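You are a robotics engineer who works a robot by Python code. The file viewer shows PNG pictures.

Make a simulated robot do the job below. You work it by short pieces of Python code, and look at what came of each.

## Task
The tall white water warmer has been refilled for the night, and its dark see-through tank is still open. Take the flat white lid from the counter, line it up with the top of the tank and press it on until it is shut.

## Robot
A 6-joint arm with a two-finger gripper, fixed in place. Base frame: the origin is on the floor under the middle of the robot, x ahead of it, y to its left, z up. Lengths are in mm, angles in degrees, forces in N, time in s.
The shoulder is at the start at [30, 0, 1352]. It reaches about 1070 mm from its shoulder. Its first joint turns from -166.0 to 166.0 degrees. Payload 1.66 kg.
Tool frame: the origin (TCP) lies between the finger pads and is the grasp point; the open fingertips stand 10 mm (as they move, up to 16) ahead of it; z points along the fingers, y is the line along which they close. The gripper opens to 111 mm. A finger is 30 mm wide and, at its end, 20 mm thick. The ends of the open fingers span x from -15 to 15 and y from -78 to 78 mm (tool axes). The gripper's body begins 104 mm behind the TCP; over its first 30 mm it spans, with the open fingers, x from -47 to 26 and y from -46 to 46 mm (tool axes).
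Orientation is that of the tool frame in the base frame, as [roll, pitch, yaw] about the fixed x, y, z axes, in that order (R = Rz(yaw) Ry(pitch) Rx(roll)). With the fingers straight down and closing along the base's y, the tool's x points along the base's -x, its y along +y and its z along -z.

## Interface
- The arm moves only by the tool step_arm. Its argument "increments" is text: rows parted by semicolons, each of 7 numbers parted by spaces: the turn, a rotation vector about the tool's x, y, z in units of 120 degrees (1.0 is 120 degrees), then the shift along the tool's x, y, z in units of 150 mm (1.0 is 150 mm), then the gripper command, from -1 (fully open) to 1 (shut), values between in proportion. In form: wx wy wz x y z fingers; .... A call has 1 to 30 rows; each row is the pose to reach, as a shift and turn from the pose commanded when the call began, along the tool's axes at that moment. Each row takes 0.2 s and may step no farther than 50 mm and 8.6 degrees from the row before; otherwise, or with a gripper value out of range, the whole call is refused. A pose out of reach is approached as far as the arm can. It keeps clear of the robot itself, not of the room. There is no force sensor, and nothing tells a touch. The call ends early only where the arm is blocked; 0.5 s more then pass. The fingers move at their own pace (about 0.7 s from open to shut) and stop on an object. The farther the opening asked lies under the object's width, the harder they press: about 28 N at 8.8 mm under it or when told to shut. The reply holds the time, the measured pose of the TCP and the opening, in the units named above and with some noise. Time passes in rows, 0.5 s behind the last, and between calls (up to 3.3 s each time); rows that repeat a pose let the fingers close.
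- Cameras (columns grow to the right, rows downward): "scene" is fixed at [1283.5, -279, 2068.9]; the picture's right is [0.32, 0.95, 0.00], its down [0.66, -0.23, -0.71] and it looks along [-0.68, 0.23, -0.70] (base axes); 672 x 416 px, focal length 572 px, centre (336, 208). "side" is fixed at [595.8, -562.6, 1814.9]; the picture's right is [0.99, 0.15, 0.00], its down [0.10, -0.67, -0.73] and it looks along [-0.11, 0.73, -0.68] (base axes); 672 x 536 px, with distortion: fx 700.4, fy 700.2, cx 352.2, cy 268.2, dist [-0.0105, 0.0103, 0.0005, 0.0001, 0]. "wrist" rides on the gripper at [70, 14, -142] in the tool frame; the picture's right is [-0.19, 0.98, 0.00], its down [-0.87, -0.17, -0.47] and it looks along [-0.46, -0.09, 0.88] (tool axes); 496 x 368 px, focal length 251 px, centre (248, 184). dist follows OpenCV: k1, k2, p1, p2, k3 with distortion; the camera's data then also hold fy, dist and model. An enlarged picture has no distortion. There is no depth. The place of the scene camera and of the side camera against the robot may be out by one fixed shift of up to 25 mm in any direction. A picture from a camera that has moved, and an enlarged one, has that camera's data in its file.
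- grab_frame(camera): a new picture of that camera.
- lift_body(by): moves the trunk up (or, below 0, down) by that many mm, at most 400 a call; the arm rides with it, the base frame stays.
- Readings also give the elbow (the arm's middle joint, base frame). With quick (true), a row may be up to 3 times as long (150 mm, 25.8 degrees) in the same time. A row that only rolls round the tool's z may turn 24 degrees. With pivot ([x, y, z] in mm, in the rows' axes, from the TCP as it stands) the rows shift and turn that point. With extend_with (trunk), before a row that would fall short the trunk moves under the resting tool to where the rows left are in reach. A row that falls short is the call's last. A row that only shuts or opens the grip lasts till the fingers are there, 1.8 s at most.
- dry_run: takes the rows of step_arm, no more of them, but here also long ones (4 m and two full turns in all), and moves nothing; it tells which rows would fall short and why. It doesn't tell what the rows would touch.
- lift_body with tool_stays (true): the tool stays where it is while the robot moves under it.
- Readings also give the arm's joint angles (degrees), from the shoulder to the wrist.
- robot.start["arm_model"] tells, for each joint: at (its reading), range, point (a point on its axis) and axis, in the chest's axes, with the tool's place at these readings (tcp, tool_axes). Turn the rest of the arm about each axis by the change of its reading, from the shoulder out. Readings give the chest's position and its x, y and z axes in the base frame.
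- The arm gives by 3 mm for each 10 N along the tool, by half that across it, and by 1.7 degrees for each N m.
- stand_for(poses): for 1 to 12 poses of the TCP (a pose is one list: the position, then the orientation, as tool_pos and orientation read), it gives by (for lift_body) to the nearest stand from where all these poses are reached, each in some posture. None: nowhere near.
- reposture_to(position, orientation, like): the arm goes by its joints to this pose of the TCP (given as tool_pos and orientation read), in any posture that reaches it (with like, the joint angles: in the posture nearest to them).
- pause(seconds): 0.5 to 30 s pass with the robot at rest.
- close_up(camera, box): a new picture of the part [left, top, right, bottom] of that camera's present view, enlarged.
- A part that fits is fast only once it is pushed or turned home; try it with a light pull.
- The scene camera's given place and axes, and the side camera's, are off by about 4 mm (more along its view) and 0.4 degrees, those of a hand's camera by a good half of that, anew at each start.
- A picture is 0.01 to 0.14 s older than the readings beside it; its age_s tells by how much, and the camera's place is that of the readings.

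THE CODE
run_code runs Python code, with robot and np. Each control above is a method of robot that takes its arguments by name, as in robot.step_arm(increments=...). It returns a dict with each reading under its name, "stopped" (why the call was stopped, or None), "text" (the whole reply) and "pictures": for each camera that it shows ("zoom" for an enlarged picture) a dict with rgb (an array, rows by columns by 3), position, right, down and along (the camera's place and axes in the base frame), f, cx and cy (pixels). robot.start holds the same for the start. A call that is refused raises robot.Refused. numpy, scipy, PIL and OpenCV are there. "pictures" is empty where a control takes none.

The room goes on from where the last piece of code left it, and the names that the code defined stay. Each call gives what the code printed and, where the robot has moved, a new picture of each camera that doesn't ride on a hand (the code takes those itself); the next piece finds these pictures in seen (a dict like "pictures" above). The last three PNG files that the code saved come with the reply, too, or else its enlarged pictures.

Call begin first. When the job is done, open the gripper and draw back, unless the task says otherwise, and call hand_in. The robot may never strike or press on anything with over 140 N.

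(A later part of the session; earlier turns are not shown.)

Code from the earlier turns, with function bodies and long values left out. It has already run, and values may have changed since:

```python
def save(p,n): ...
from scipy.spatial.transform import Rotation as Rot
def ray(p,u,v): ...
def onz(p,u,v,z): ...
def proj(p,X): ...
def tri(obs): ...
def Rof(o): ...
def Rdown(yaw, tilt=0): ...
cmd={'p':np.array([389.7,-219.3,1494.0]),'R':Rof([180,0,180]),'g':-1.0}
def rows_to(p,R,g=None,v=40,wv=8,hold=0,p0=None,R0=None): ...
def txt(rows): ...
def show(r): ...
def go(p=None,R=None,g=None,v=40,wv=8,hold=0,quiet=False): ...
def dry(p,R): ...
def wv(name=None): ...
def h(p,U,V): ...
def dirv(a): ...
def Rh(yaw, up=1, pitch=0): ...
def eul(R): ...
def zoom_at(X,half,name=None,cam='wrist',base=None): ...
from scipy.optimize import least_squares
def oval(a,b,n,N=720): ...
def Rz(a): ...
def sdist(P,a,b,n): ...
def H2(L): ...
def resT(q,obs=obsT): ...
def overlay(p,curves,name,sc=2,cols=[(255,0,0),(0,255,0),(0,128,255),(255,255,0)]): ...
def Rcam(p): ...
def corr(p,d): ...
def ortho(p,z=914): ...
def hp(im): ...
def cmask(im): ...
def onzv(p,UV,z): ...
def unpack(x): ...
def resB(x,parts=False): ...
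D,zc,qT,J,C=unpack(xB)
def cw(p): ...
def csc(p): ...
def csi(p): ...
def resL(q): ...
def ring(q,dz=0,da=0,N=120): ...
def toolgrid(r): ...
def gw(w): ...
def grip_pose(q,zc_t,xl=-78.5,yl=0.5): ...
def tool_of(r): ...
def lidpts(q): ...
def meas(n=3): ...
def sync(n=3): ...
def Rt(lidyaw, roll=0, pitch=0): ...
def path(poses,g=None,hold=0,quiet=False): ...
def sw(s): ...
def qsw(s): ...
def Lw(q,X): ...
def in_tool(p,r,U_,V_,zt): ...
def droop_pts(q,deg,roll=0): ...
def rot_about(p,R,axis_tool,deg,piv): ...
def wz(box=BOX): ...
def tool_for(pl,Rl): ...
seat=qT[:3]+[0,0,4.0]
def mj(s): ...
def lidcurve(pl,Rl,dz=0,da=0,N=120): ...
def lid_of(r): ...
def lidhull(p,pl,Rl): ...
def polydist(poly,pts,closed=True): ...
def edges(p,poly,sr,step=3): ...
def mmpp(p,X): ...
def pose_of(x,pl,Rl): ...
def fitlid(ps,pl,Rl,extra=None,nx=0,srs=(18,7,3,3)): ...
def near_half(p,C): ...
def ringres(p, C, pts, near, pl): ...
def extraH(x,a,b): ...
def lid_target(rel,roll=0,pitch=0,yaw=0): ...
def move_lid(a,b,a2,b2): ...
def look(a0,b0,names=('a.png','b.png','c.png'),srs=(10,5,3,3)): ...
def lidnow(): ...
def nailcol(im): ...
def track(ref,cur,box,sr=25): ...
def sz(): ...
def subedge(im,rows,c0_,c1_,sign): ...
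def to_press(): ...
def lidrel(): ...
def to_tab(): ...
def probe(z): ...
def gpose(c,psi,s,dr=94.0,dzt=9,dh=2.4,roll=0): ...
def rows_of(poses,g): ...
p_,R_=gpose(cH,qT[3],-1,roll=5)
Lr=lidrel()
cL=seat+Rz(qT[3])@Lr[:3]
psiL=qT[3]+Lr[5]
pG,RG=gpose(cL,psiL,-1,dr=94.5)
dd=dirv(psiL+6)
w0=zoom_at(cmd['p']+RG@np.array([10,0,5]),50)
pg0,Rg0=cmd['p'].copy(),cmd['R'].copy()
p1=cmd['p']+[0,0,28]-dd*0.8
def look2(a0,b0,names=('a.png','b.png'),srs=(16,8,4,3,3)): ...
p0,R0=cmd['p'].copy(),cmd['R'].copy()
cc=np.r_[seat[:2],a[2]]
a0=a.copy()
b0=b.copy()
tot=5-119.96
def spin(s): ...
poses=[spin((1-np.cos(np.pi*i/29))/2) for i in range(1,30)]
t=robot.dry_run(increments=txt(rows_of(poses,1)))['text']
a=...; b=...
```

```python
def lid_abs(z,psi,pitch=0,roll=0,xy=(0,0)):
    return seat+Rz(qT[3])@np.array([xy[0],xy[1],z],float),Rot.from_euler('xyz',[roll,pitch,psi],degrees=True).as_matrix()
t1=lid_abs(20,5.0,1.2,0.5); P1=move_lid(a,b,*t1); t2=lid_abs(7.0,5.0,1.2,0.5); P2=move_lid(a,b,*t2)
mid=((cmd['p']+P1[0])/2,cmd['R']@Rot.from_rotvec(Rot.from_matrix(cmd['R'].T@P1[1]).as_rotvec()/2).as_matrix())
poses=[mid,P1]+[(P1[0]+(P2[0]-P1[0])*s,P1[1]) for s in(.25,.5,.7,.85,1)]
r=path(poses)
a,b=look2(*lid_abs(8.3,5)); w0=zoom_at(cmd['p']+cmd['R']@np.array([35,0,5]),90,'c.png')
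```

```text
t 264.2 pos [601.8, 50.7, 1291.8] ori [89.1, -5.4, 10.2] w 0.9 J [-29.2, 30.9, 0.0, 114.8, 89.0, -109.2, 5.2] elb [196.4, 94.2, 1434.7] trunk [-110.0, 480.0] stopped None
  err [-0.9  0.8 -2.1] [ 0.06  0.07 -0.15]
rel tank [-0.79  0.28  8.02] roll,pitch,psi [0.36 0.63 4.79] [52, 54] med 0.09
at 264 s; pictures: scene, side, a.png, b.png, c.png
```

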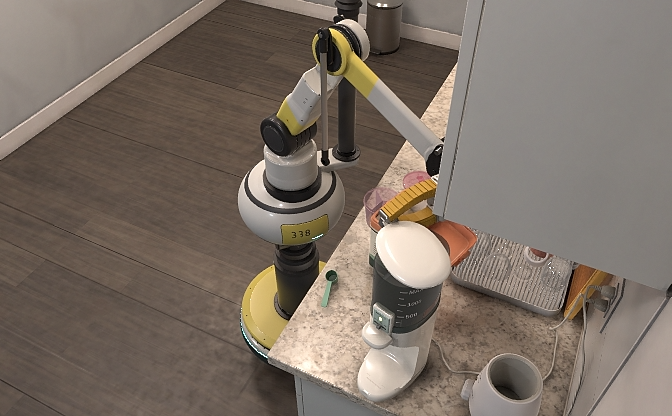

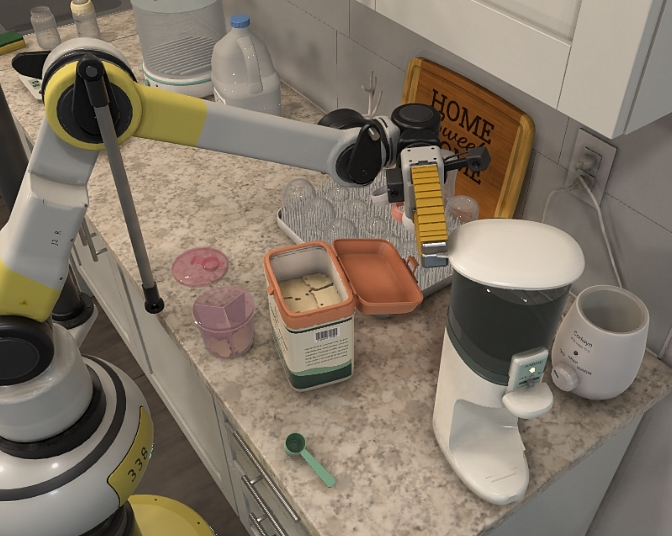

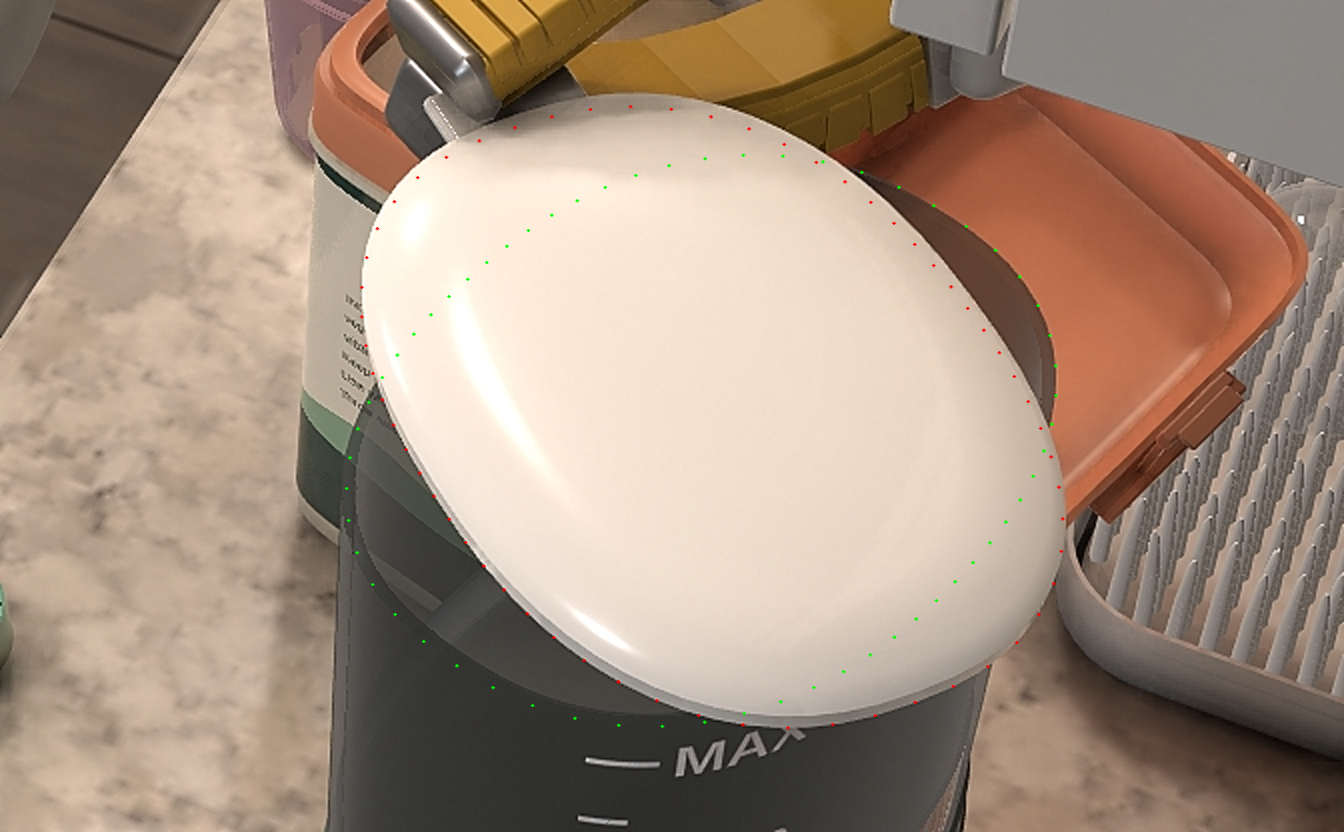

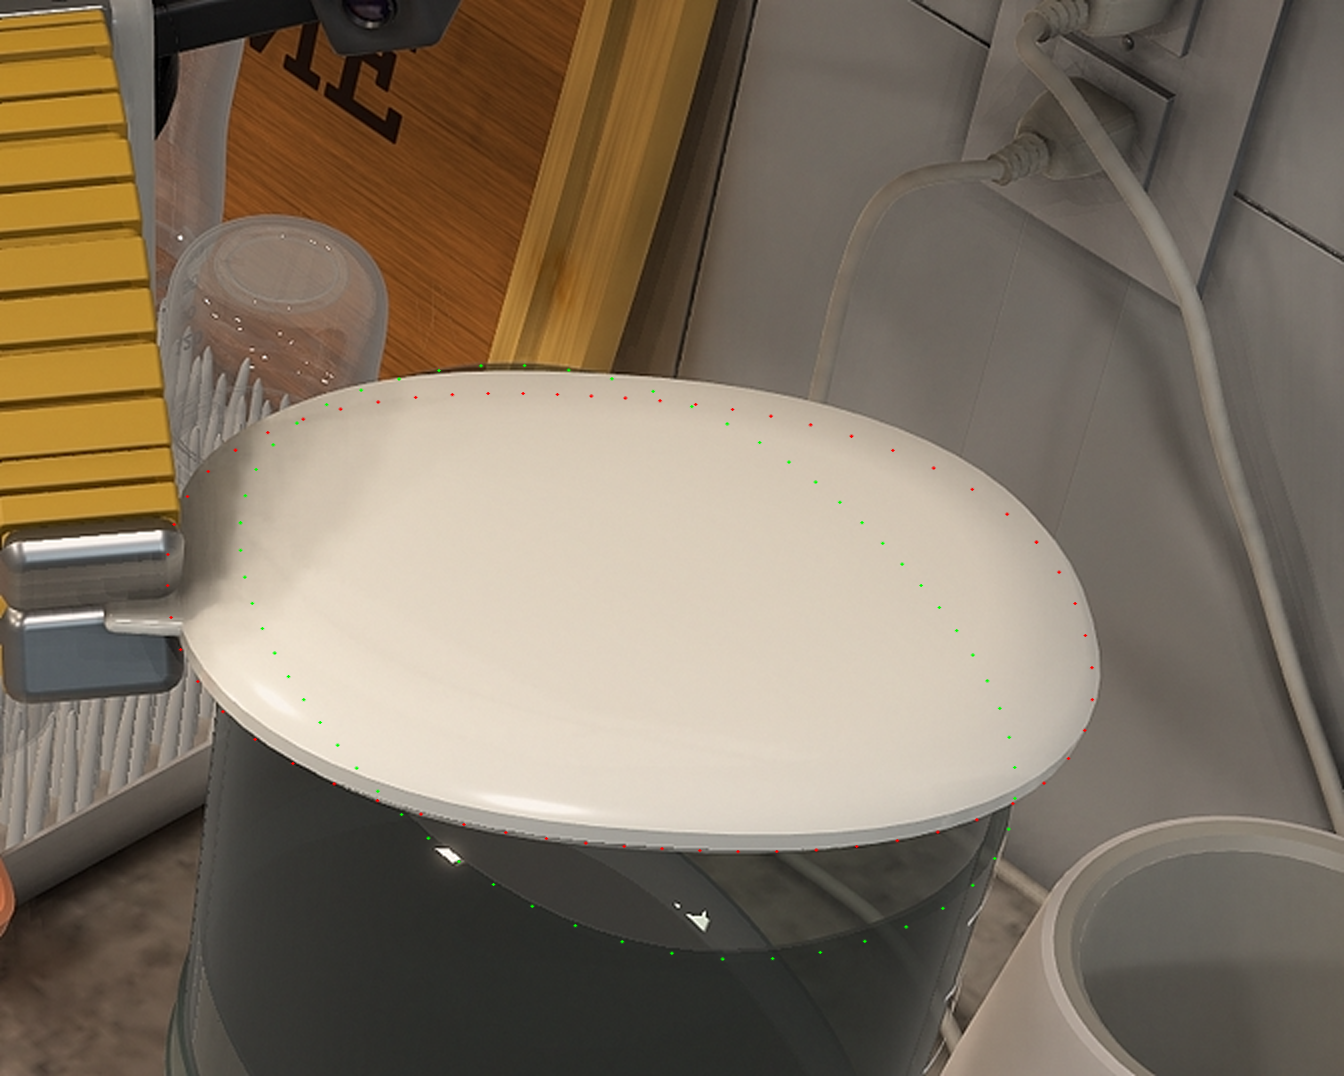

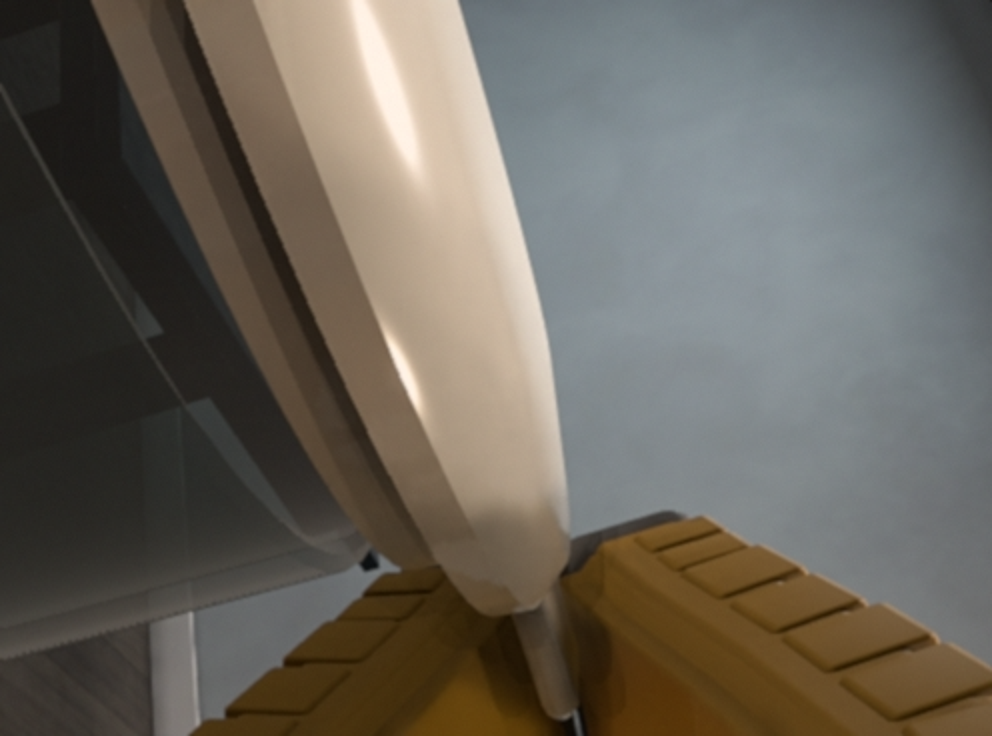

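```python
p1,R1=rot_about(cmd['p'],cmd['R'],[0,0,1],-2.5,np.array([9,0,7.]))
r=go(p1+[0,0,-1.0],R1,wv=1,hold=1,quiet=True)
r=go(g=gw(20),hold=5,quiet=True)
dd=dirv(4.8+6)
r=go(cmd['p']-dd*26,v=6,hold=1)
a,b=look2(*lid_abs(7.7,5))
```

```text
t 268.3 pos [575.4, 45.3, 1292.1] ori [88.9, -3.0, 10.2] w 20.9 J [-30.1, 27.5, 0.0, 116.9, 88.9, -109.9, 2.5] elb [179.3, 86.5, 1444.6] trunk [-110.0, 480.0] stopped None
  err [-1.7  0.3 -1.1] [-0.12 -0.06 -0.12]
rel tank [-1.08  0.23  7.38] roll,pitch,psi [ 0.49 -0.08  4.82] [53, 57] med 0.09
at 268 s; pictures: scene, side, a.png, b.png
```

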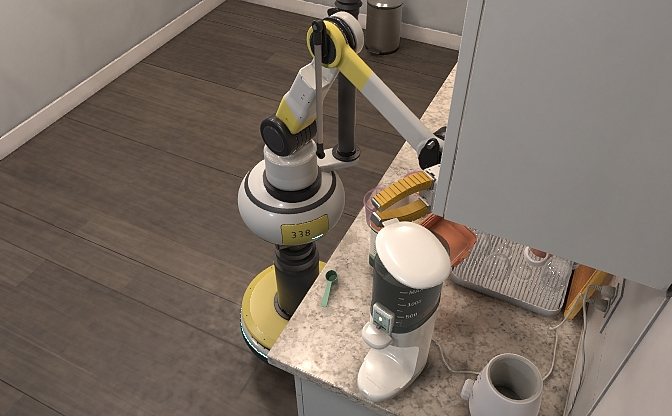

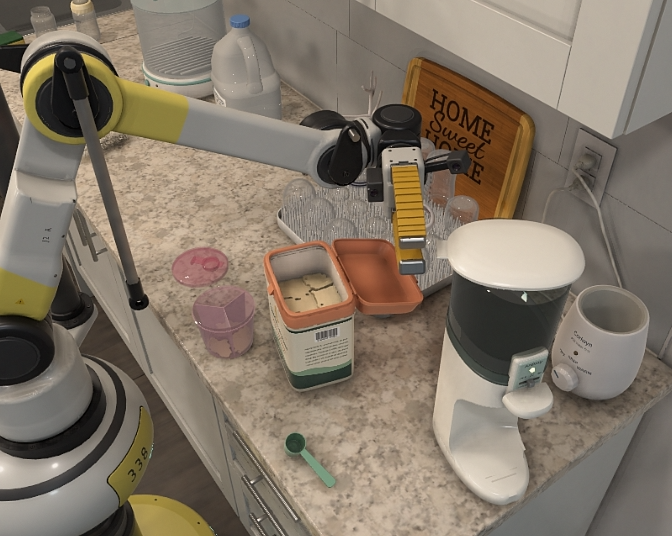

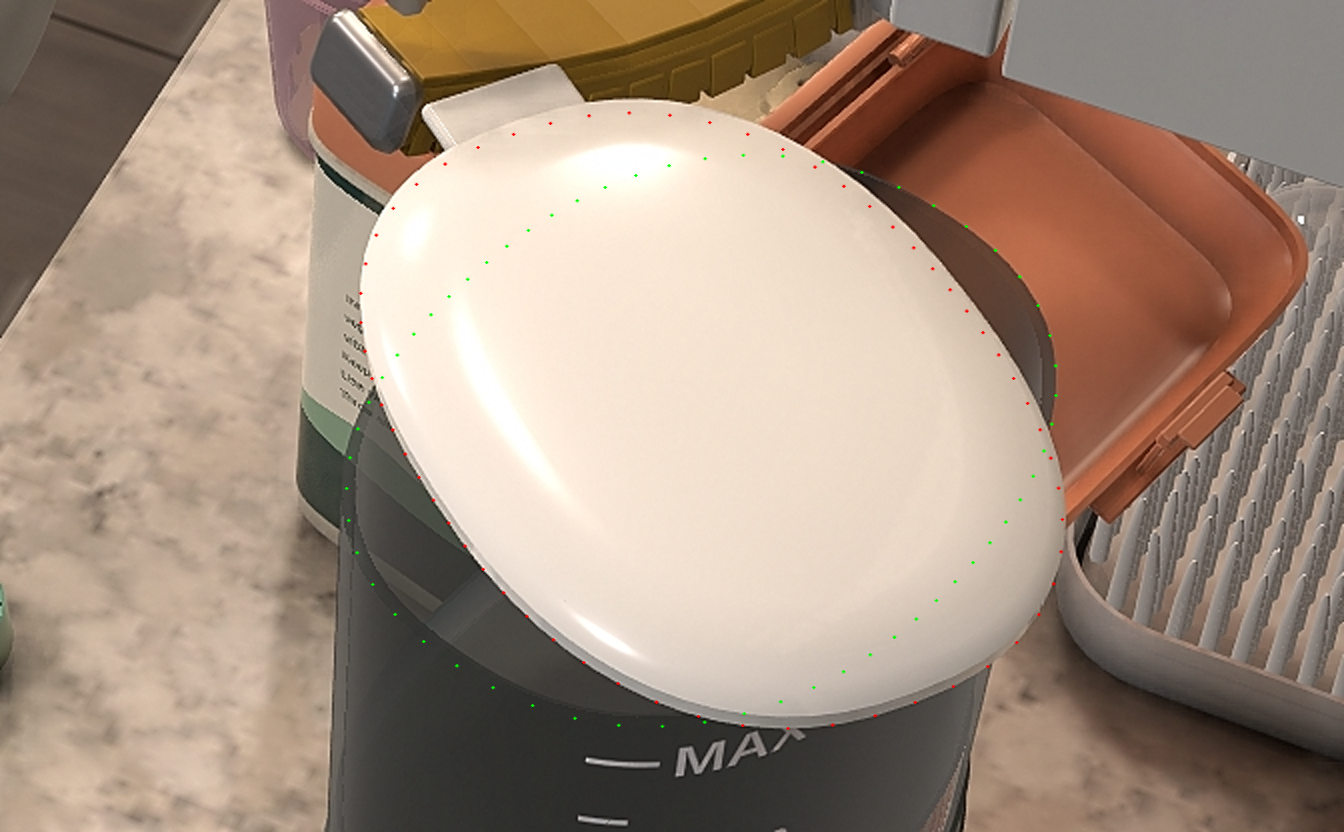

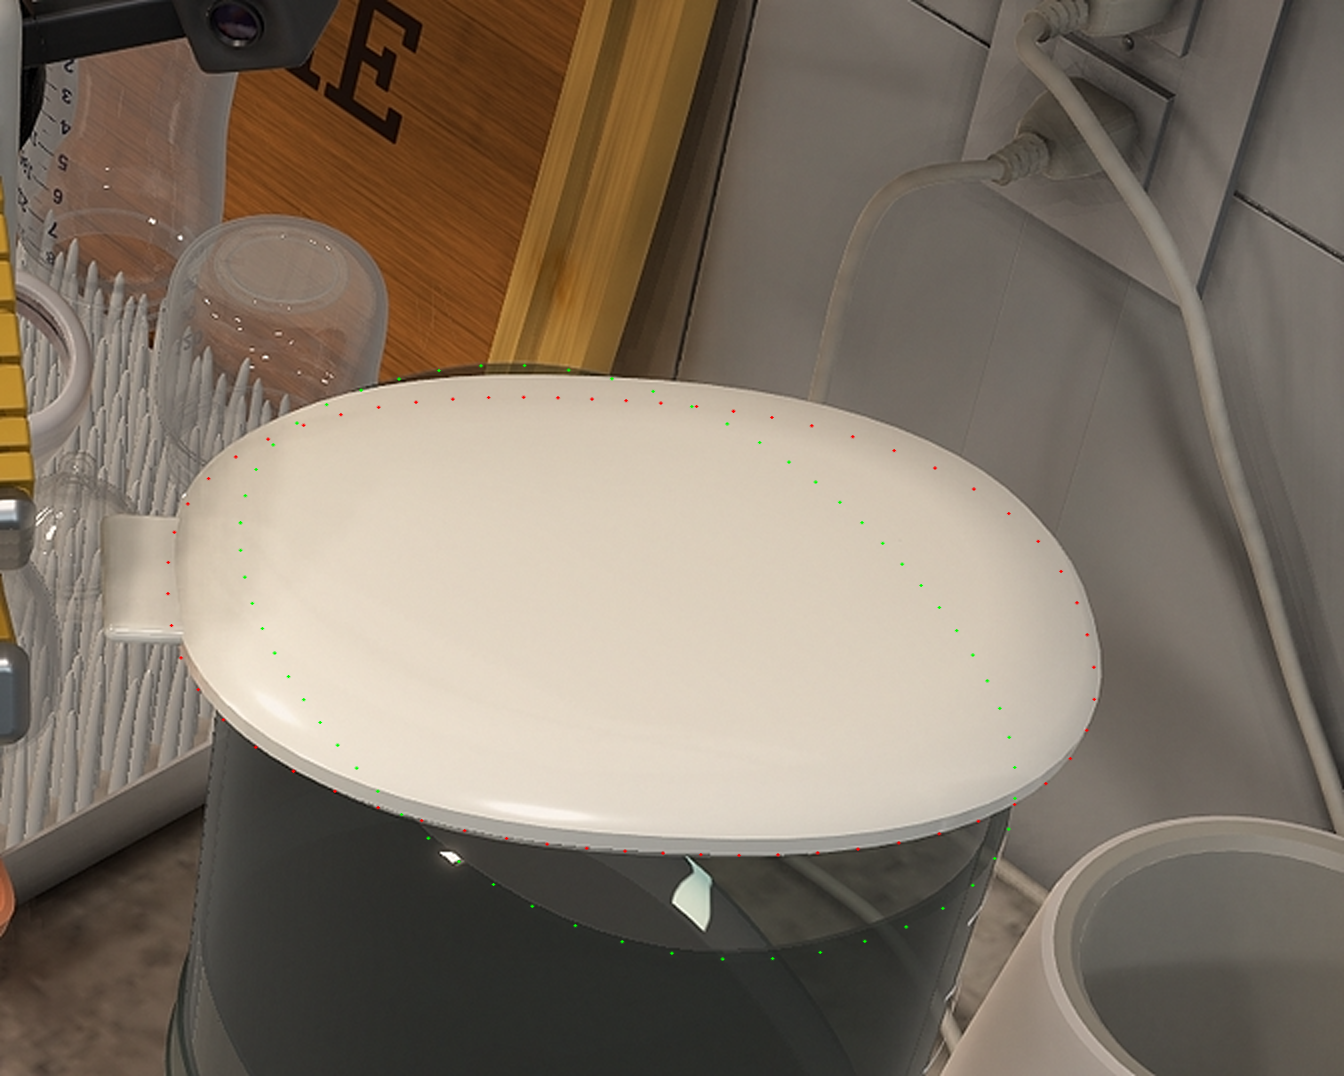

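```python
cL2=a.copy(); psi2=4.82
r=go([cmd['p'][0],cmd['p'][1],1368],Rh(-79,1),v=15,quiet=True)
pG2,RG2=gpose(cL2,psi2,+1,dr=94.5); d2=dirv(psi2-6); pA=pG2-d2*26; pA[2]=1368; print(pG2)
p0=cmd['p'].copy()
poses=[]
for i in range(1,28):
    s=i/27; poses.append((p0+(pA-p0)*s+np.array([65*np.sin(np.pi*s),0,0]),Rh(-79+(psi2+84+79)*s,1)))
t=robot.dry_run(increments=txt(rows_of(poses,gw(26))))['text']; print(t)
if 'every row' in t:
    r=path(poses,g=gw(26))
    r=go(pG2-d2*26,RG2,v=15,hold=1)
    w0=zoom_at(cmd['p']+RG2@np.array([-20,0,5]),70,'c.png')
    a,b=look2(*lid_abs(7.7,5))
```

```text
[ 599.48135313   51.51735889 1292.35745877]
every row is in reach
t 276.3 pos [572.9, 53.3, 1368.0] ori [90.1, -0.2, 178.5] w 26.3 J [20.1, 21.6, 0.0, 105.4, 90.0, 108.5, 0.2] elb [158.5, -47.1, 1460.5] trunk [-110.0, 480.0] stopped None
  err [-0.6  1.2  0. ] [-0.1   0.2  -0.32]
t 278.6 pos [573.2, 52.2, 1292.9] ori [90.0, -0.2, 178.5] w 26.3 J [20.2, 25.9, 0.0, 117.0, 90.0, 108.6, 0.2] elb [183.7, -57.9, 1445.7] trunk [-110.0, 480.0] stopped None
  err [-0.3  0.1  0.5] [ 0.    0.2  -0.32]
rel tank [-1.05  0.23  7.32] roll,pitch,psi [ 0.52 -0.09  4.82] [56, 55] med 0.08
at 279 s; pictures: scene, side, c.png, a.png, b.png
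```

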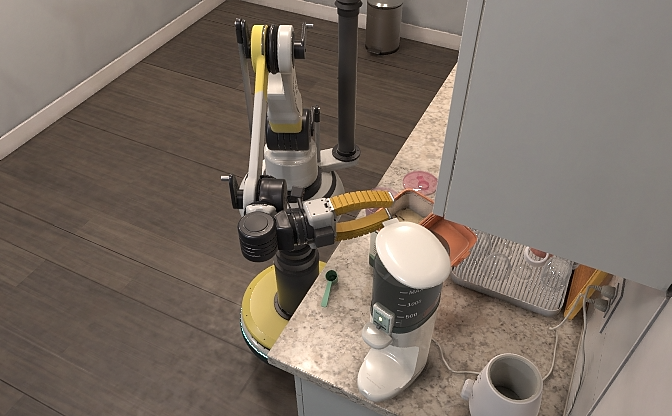

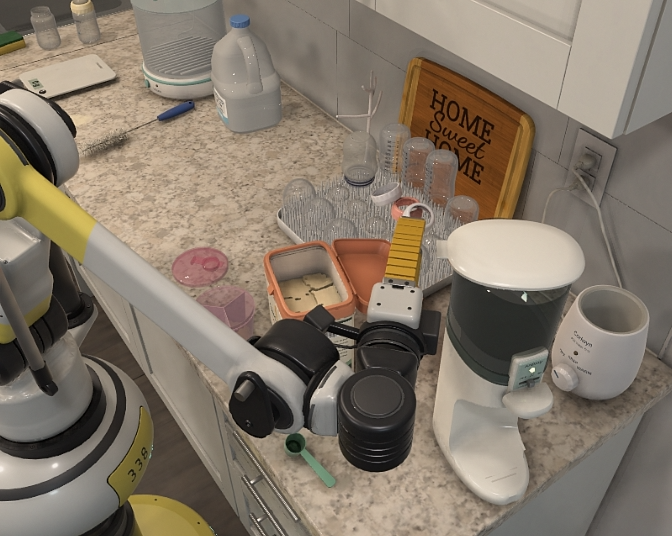

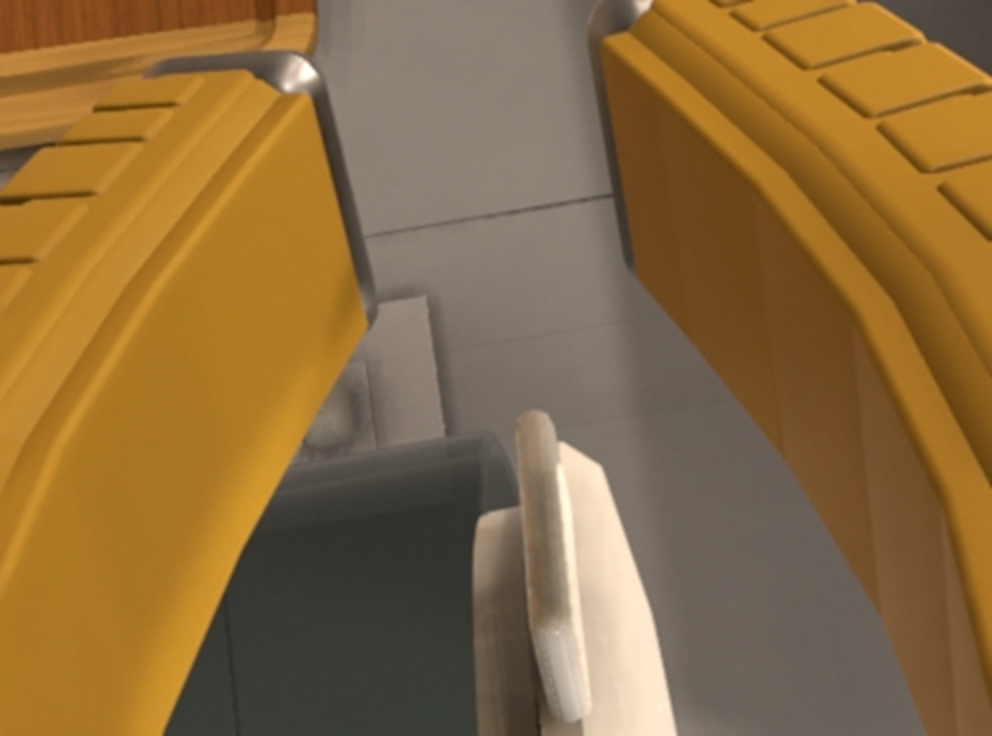

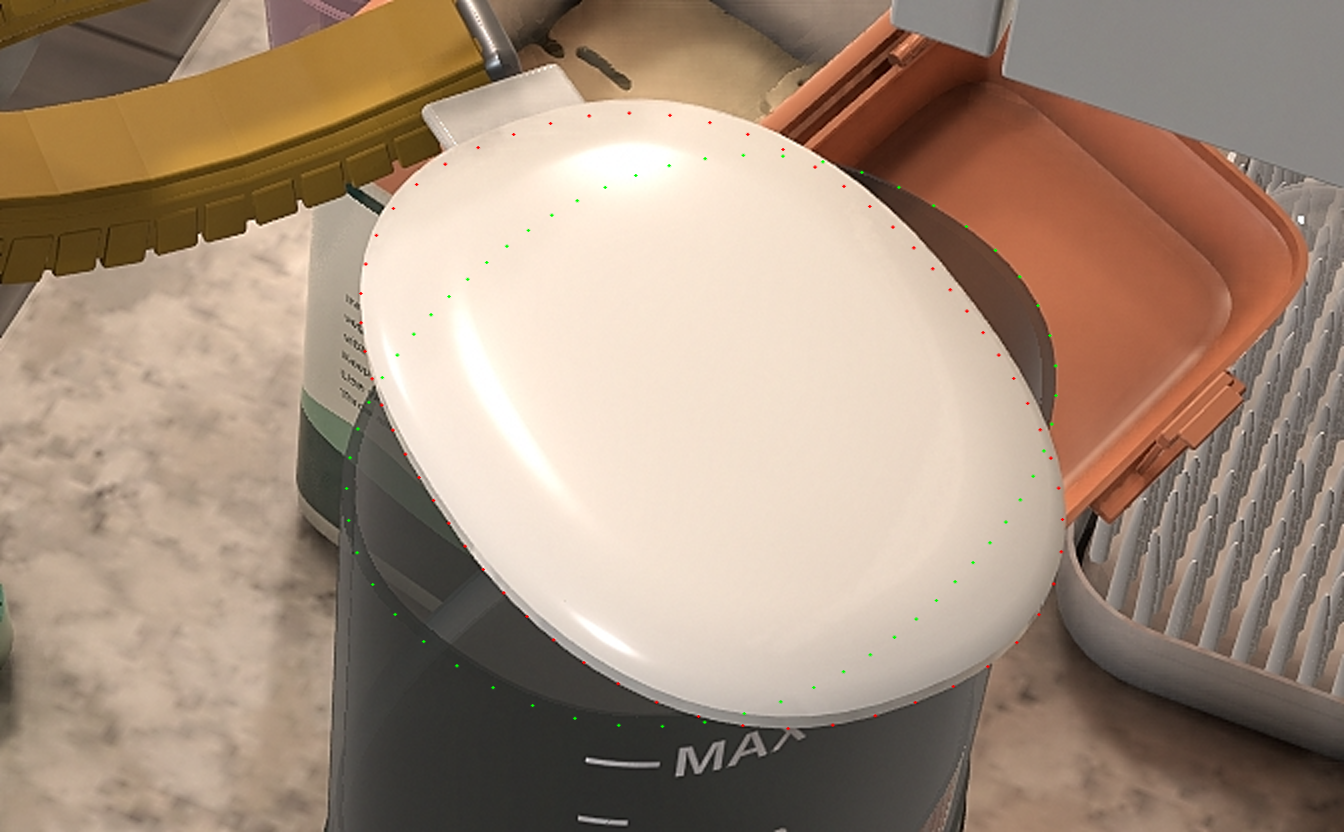

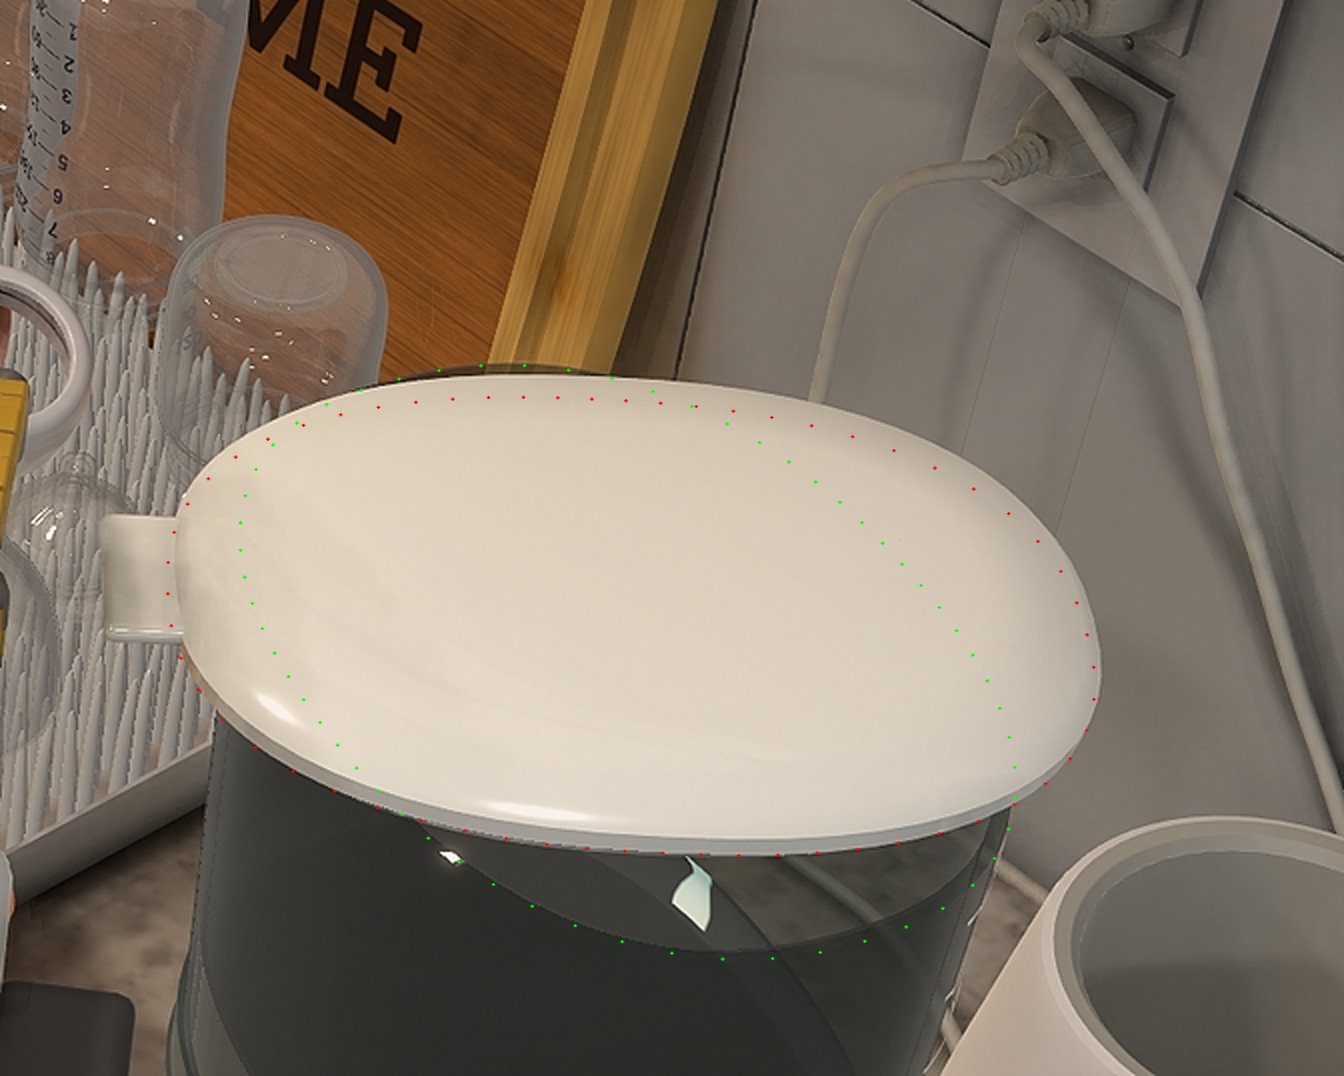

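```python
pm,Rm=tool_of(r); pw=cw(w0)
def tabcorners(a,b): return np.array([[-89.5,15,-0.8],[-89.5,-15,-0.8],[-77,-15,-0.8]])@b.T+a
TC=tabcorners(a,b); print(np.round((TC-pm)@Rm,1)); print(proj(pw,TC)*2+.5)
uv=np.array(H2([(534,411),(552,632),(570,720)]))
s=least_squares(lambda t:np.r_[(proj(pw,TC+t)-uv).ravel(),t/3],[0,0,0]); print('shift (tool axes)',np.round(s.x@Rm,2),np.round(s.fun,1))
print('fixed cams', tri([h(csc(zoom_at(seat+[0,0,15],72,None,'scene')),556,65),h(csi(zoom_at(seat+[0,0,15],100,None,'side')),103,518)])[0],TC[0])
```

```text
[[-30.1  -3.7  14.6]
 [-33.4  -4.  -15.2]
 [-45.9  -3.9 -13.8]]
[[501.0800015  415.71239586]
 [511.90399332 627.04189904]
 [535.29339324 718.24899528]]
shift (tool axes) [ 1.38  3.61 -2.66] [-0.1  1.1 -1.  -1.7  1.1  0.8 -0.5 -0.9  1.2]
fixed cams [ 603.08188876   66.45707017 1289.16262612] [ 603.68176468   66.02881919 1289.10075315]
at 279 s; pictures: 713_zoom.png, 715_zoom.png
```

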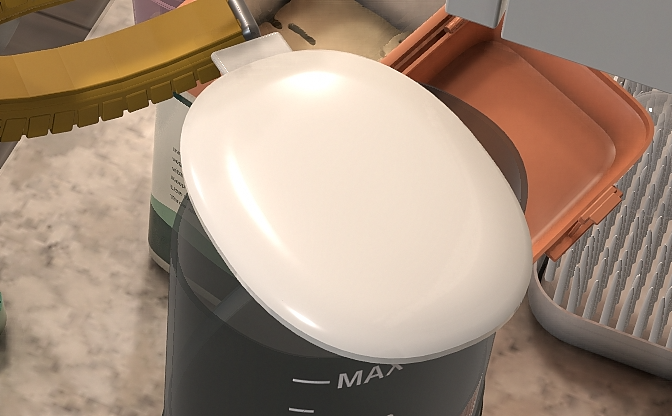

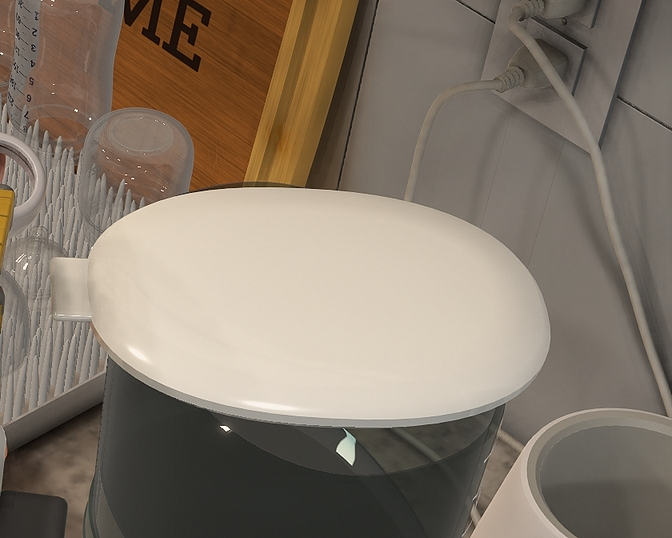

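```python
r=go(cmd['p']+d2*25-RG2[:,2]*2.5+[0,0,-0.5],v=5,hold=2)
r=go(g=gw(14),hold=4)
w0=zoom_at(cmd['p']+RG2@np.array([-8,0,0]),50,'c.png')
d_=zoom_at(cmd['p']+RG2@np.array([-10,0,0]),56,None,'side'); overlay(d_,[],'b.png')
s_=zoom_at(cmd['p']+RG2@np.array([-10,0,0]),40,None,'scene'); overlay(s_,[],'a.png')
print(lidrel if False else '')
```

```text
t 280.2 pos [596.5, 49.8, 1291.8] ori [90.0, -0.2, 178.5] w 26.3 J [19.6, 29.3, 0.0, 115.2, 90.0, 108.1, 0.2] elb [203.0, -61.2, 1438.2] trunk [-110.0, 480.0] stopped None
  err [-1.9  0.8 -0.1] [ 0.    0.2  -0.32]
t 281.8 pos [596.9, 49.7, 1291.7] ori [90.0, -0.1, 179.0] w 14.5 J [19.6, 29.6, 0.0, 115.0, 90.0, 108.5, 0.2] elb [201.2, -62.5, 1437.4] trunk [-110.0, 480.0] stopped None
  err [-1.5  0.7 -0.2] [0.   0.1  0.18]
at 282 s; pictures: scene, side, c.png, b.png, a.png
```

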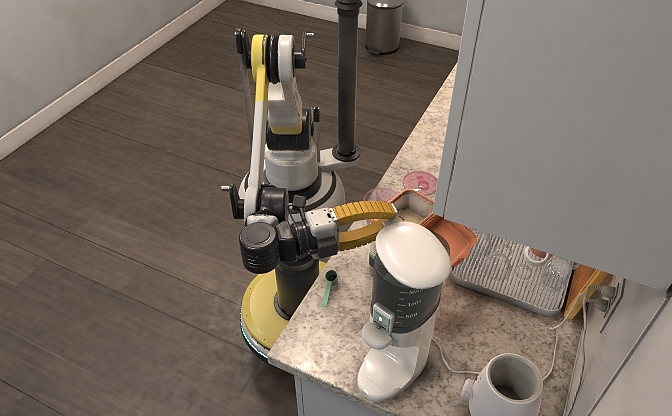

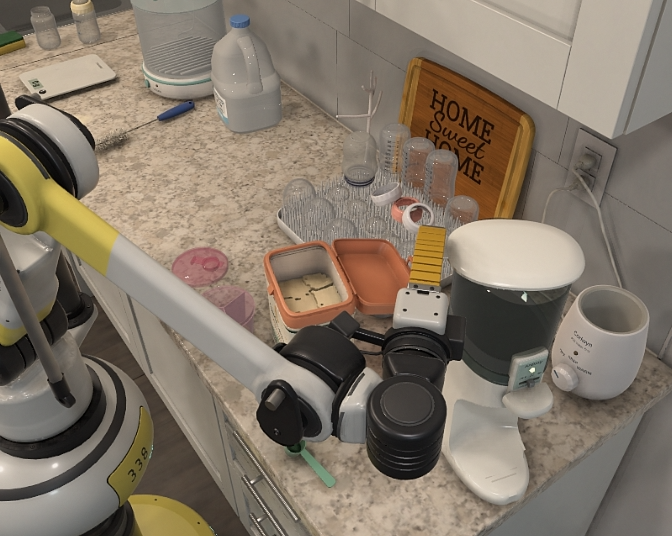

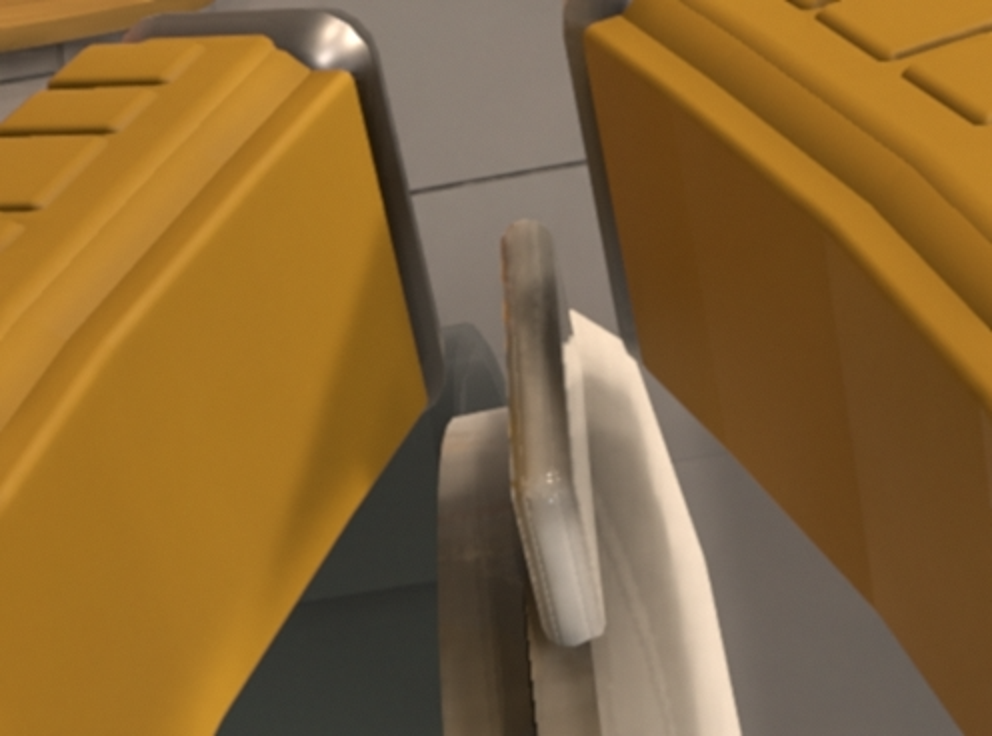

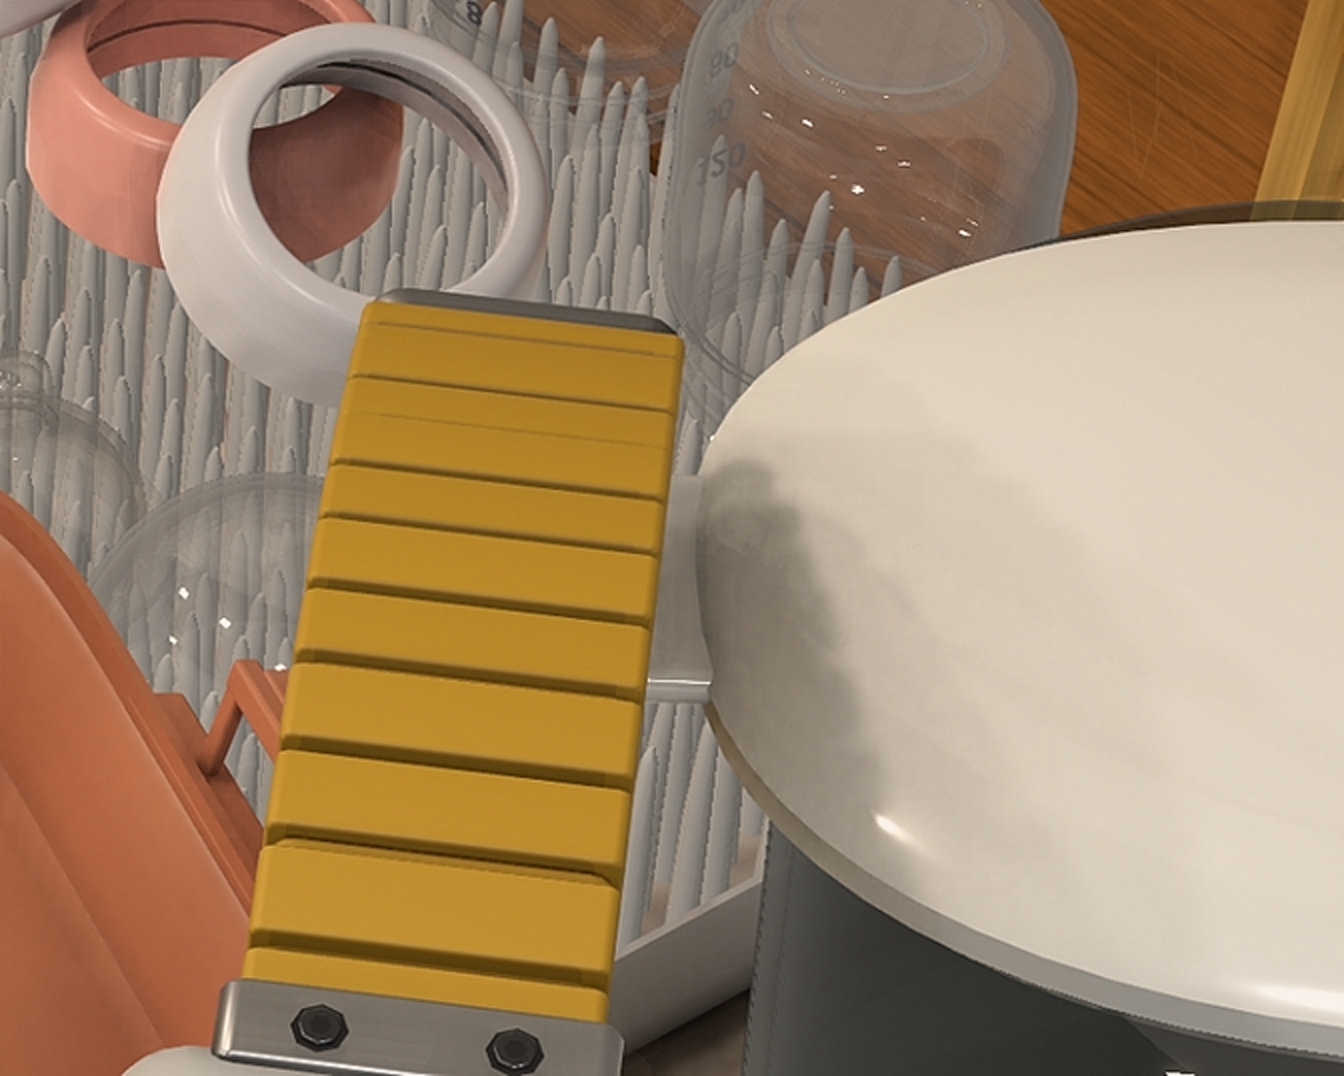

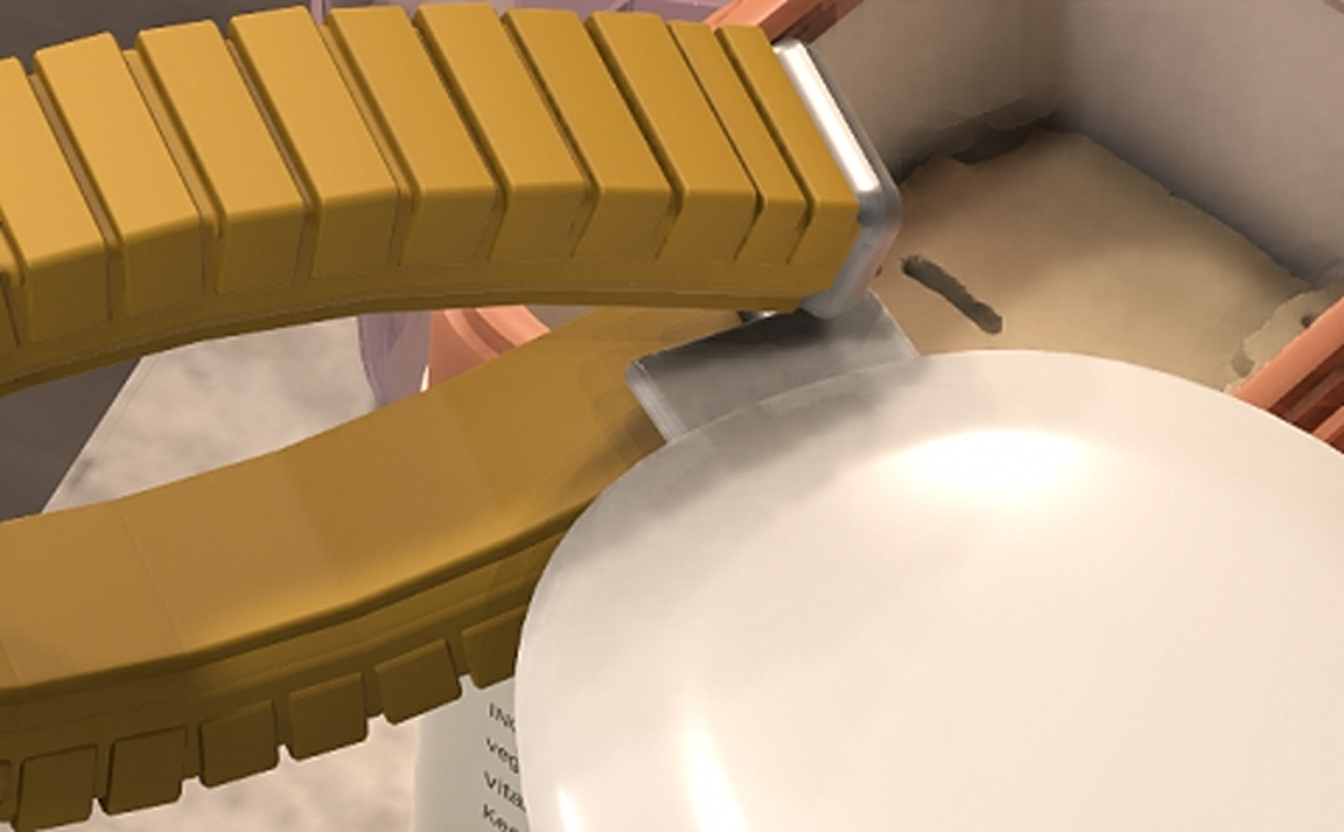

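```python
r=go(cmd['p']+d2*2.4+[0,0,0.4],v=1.2,hold=2)
w0=zoom_at(cmd['p']+RG2@np.array([-8,0,0]),50,'c.png')
d_=zoom_at(cmd['p']+RG2@np.array([-10,0,0]),56,None,'side'); overlay(d_,[],'b.png')
a,b=look2(*lid_abs(7.7,5),names=('x.png','y.png'))
overlay(d_,[],'b.png'); overlay(w0,[],'c.png')
```

```text
t 282.9 pos [601.1, 50.3, 1292.1] ori [90.0, -0.1, 179.0] w 14.5 J [19.5, 29.9, 0.0, 114.8, 90.0, 108.4, 0.2] elb [206.0, -62.0, 1440.3] trunk [-110.0, 480.0] stopped None
  err [ 0.3  1.3 -0.2] [0.   0.1  0.18]
rel tank [-1.06  0.16  7.35] roll,pitch,psi [ 0.42 -0.11  4.63] [56, 54] med 0.08
at 283 s; pictures: scene, side, y.png, b.png, c.png
```

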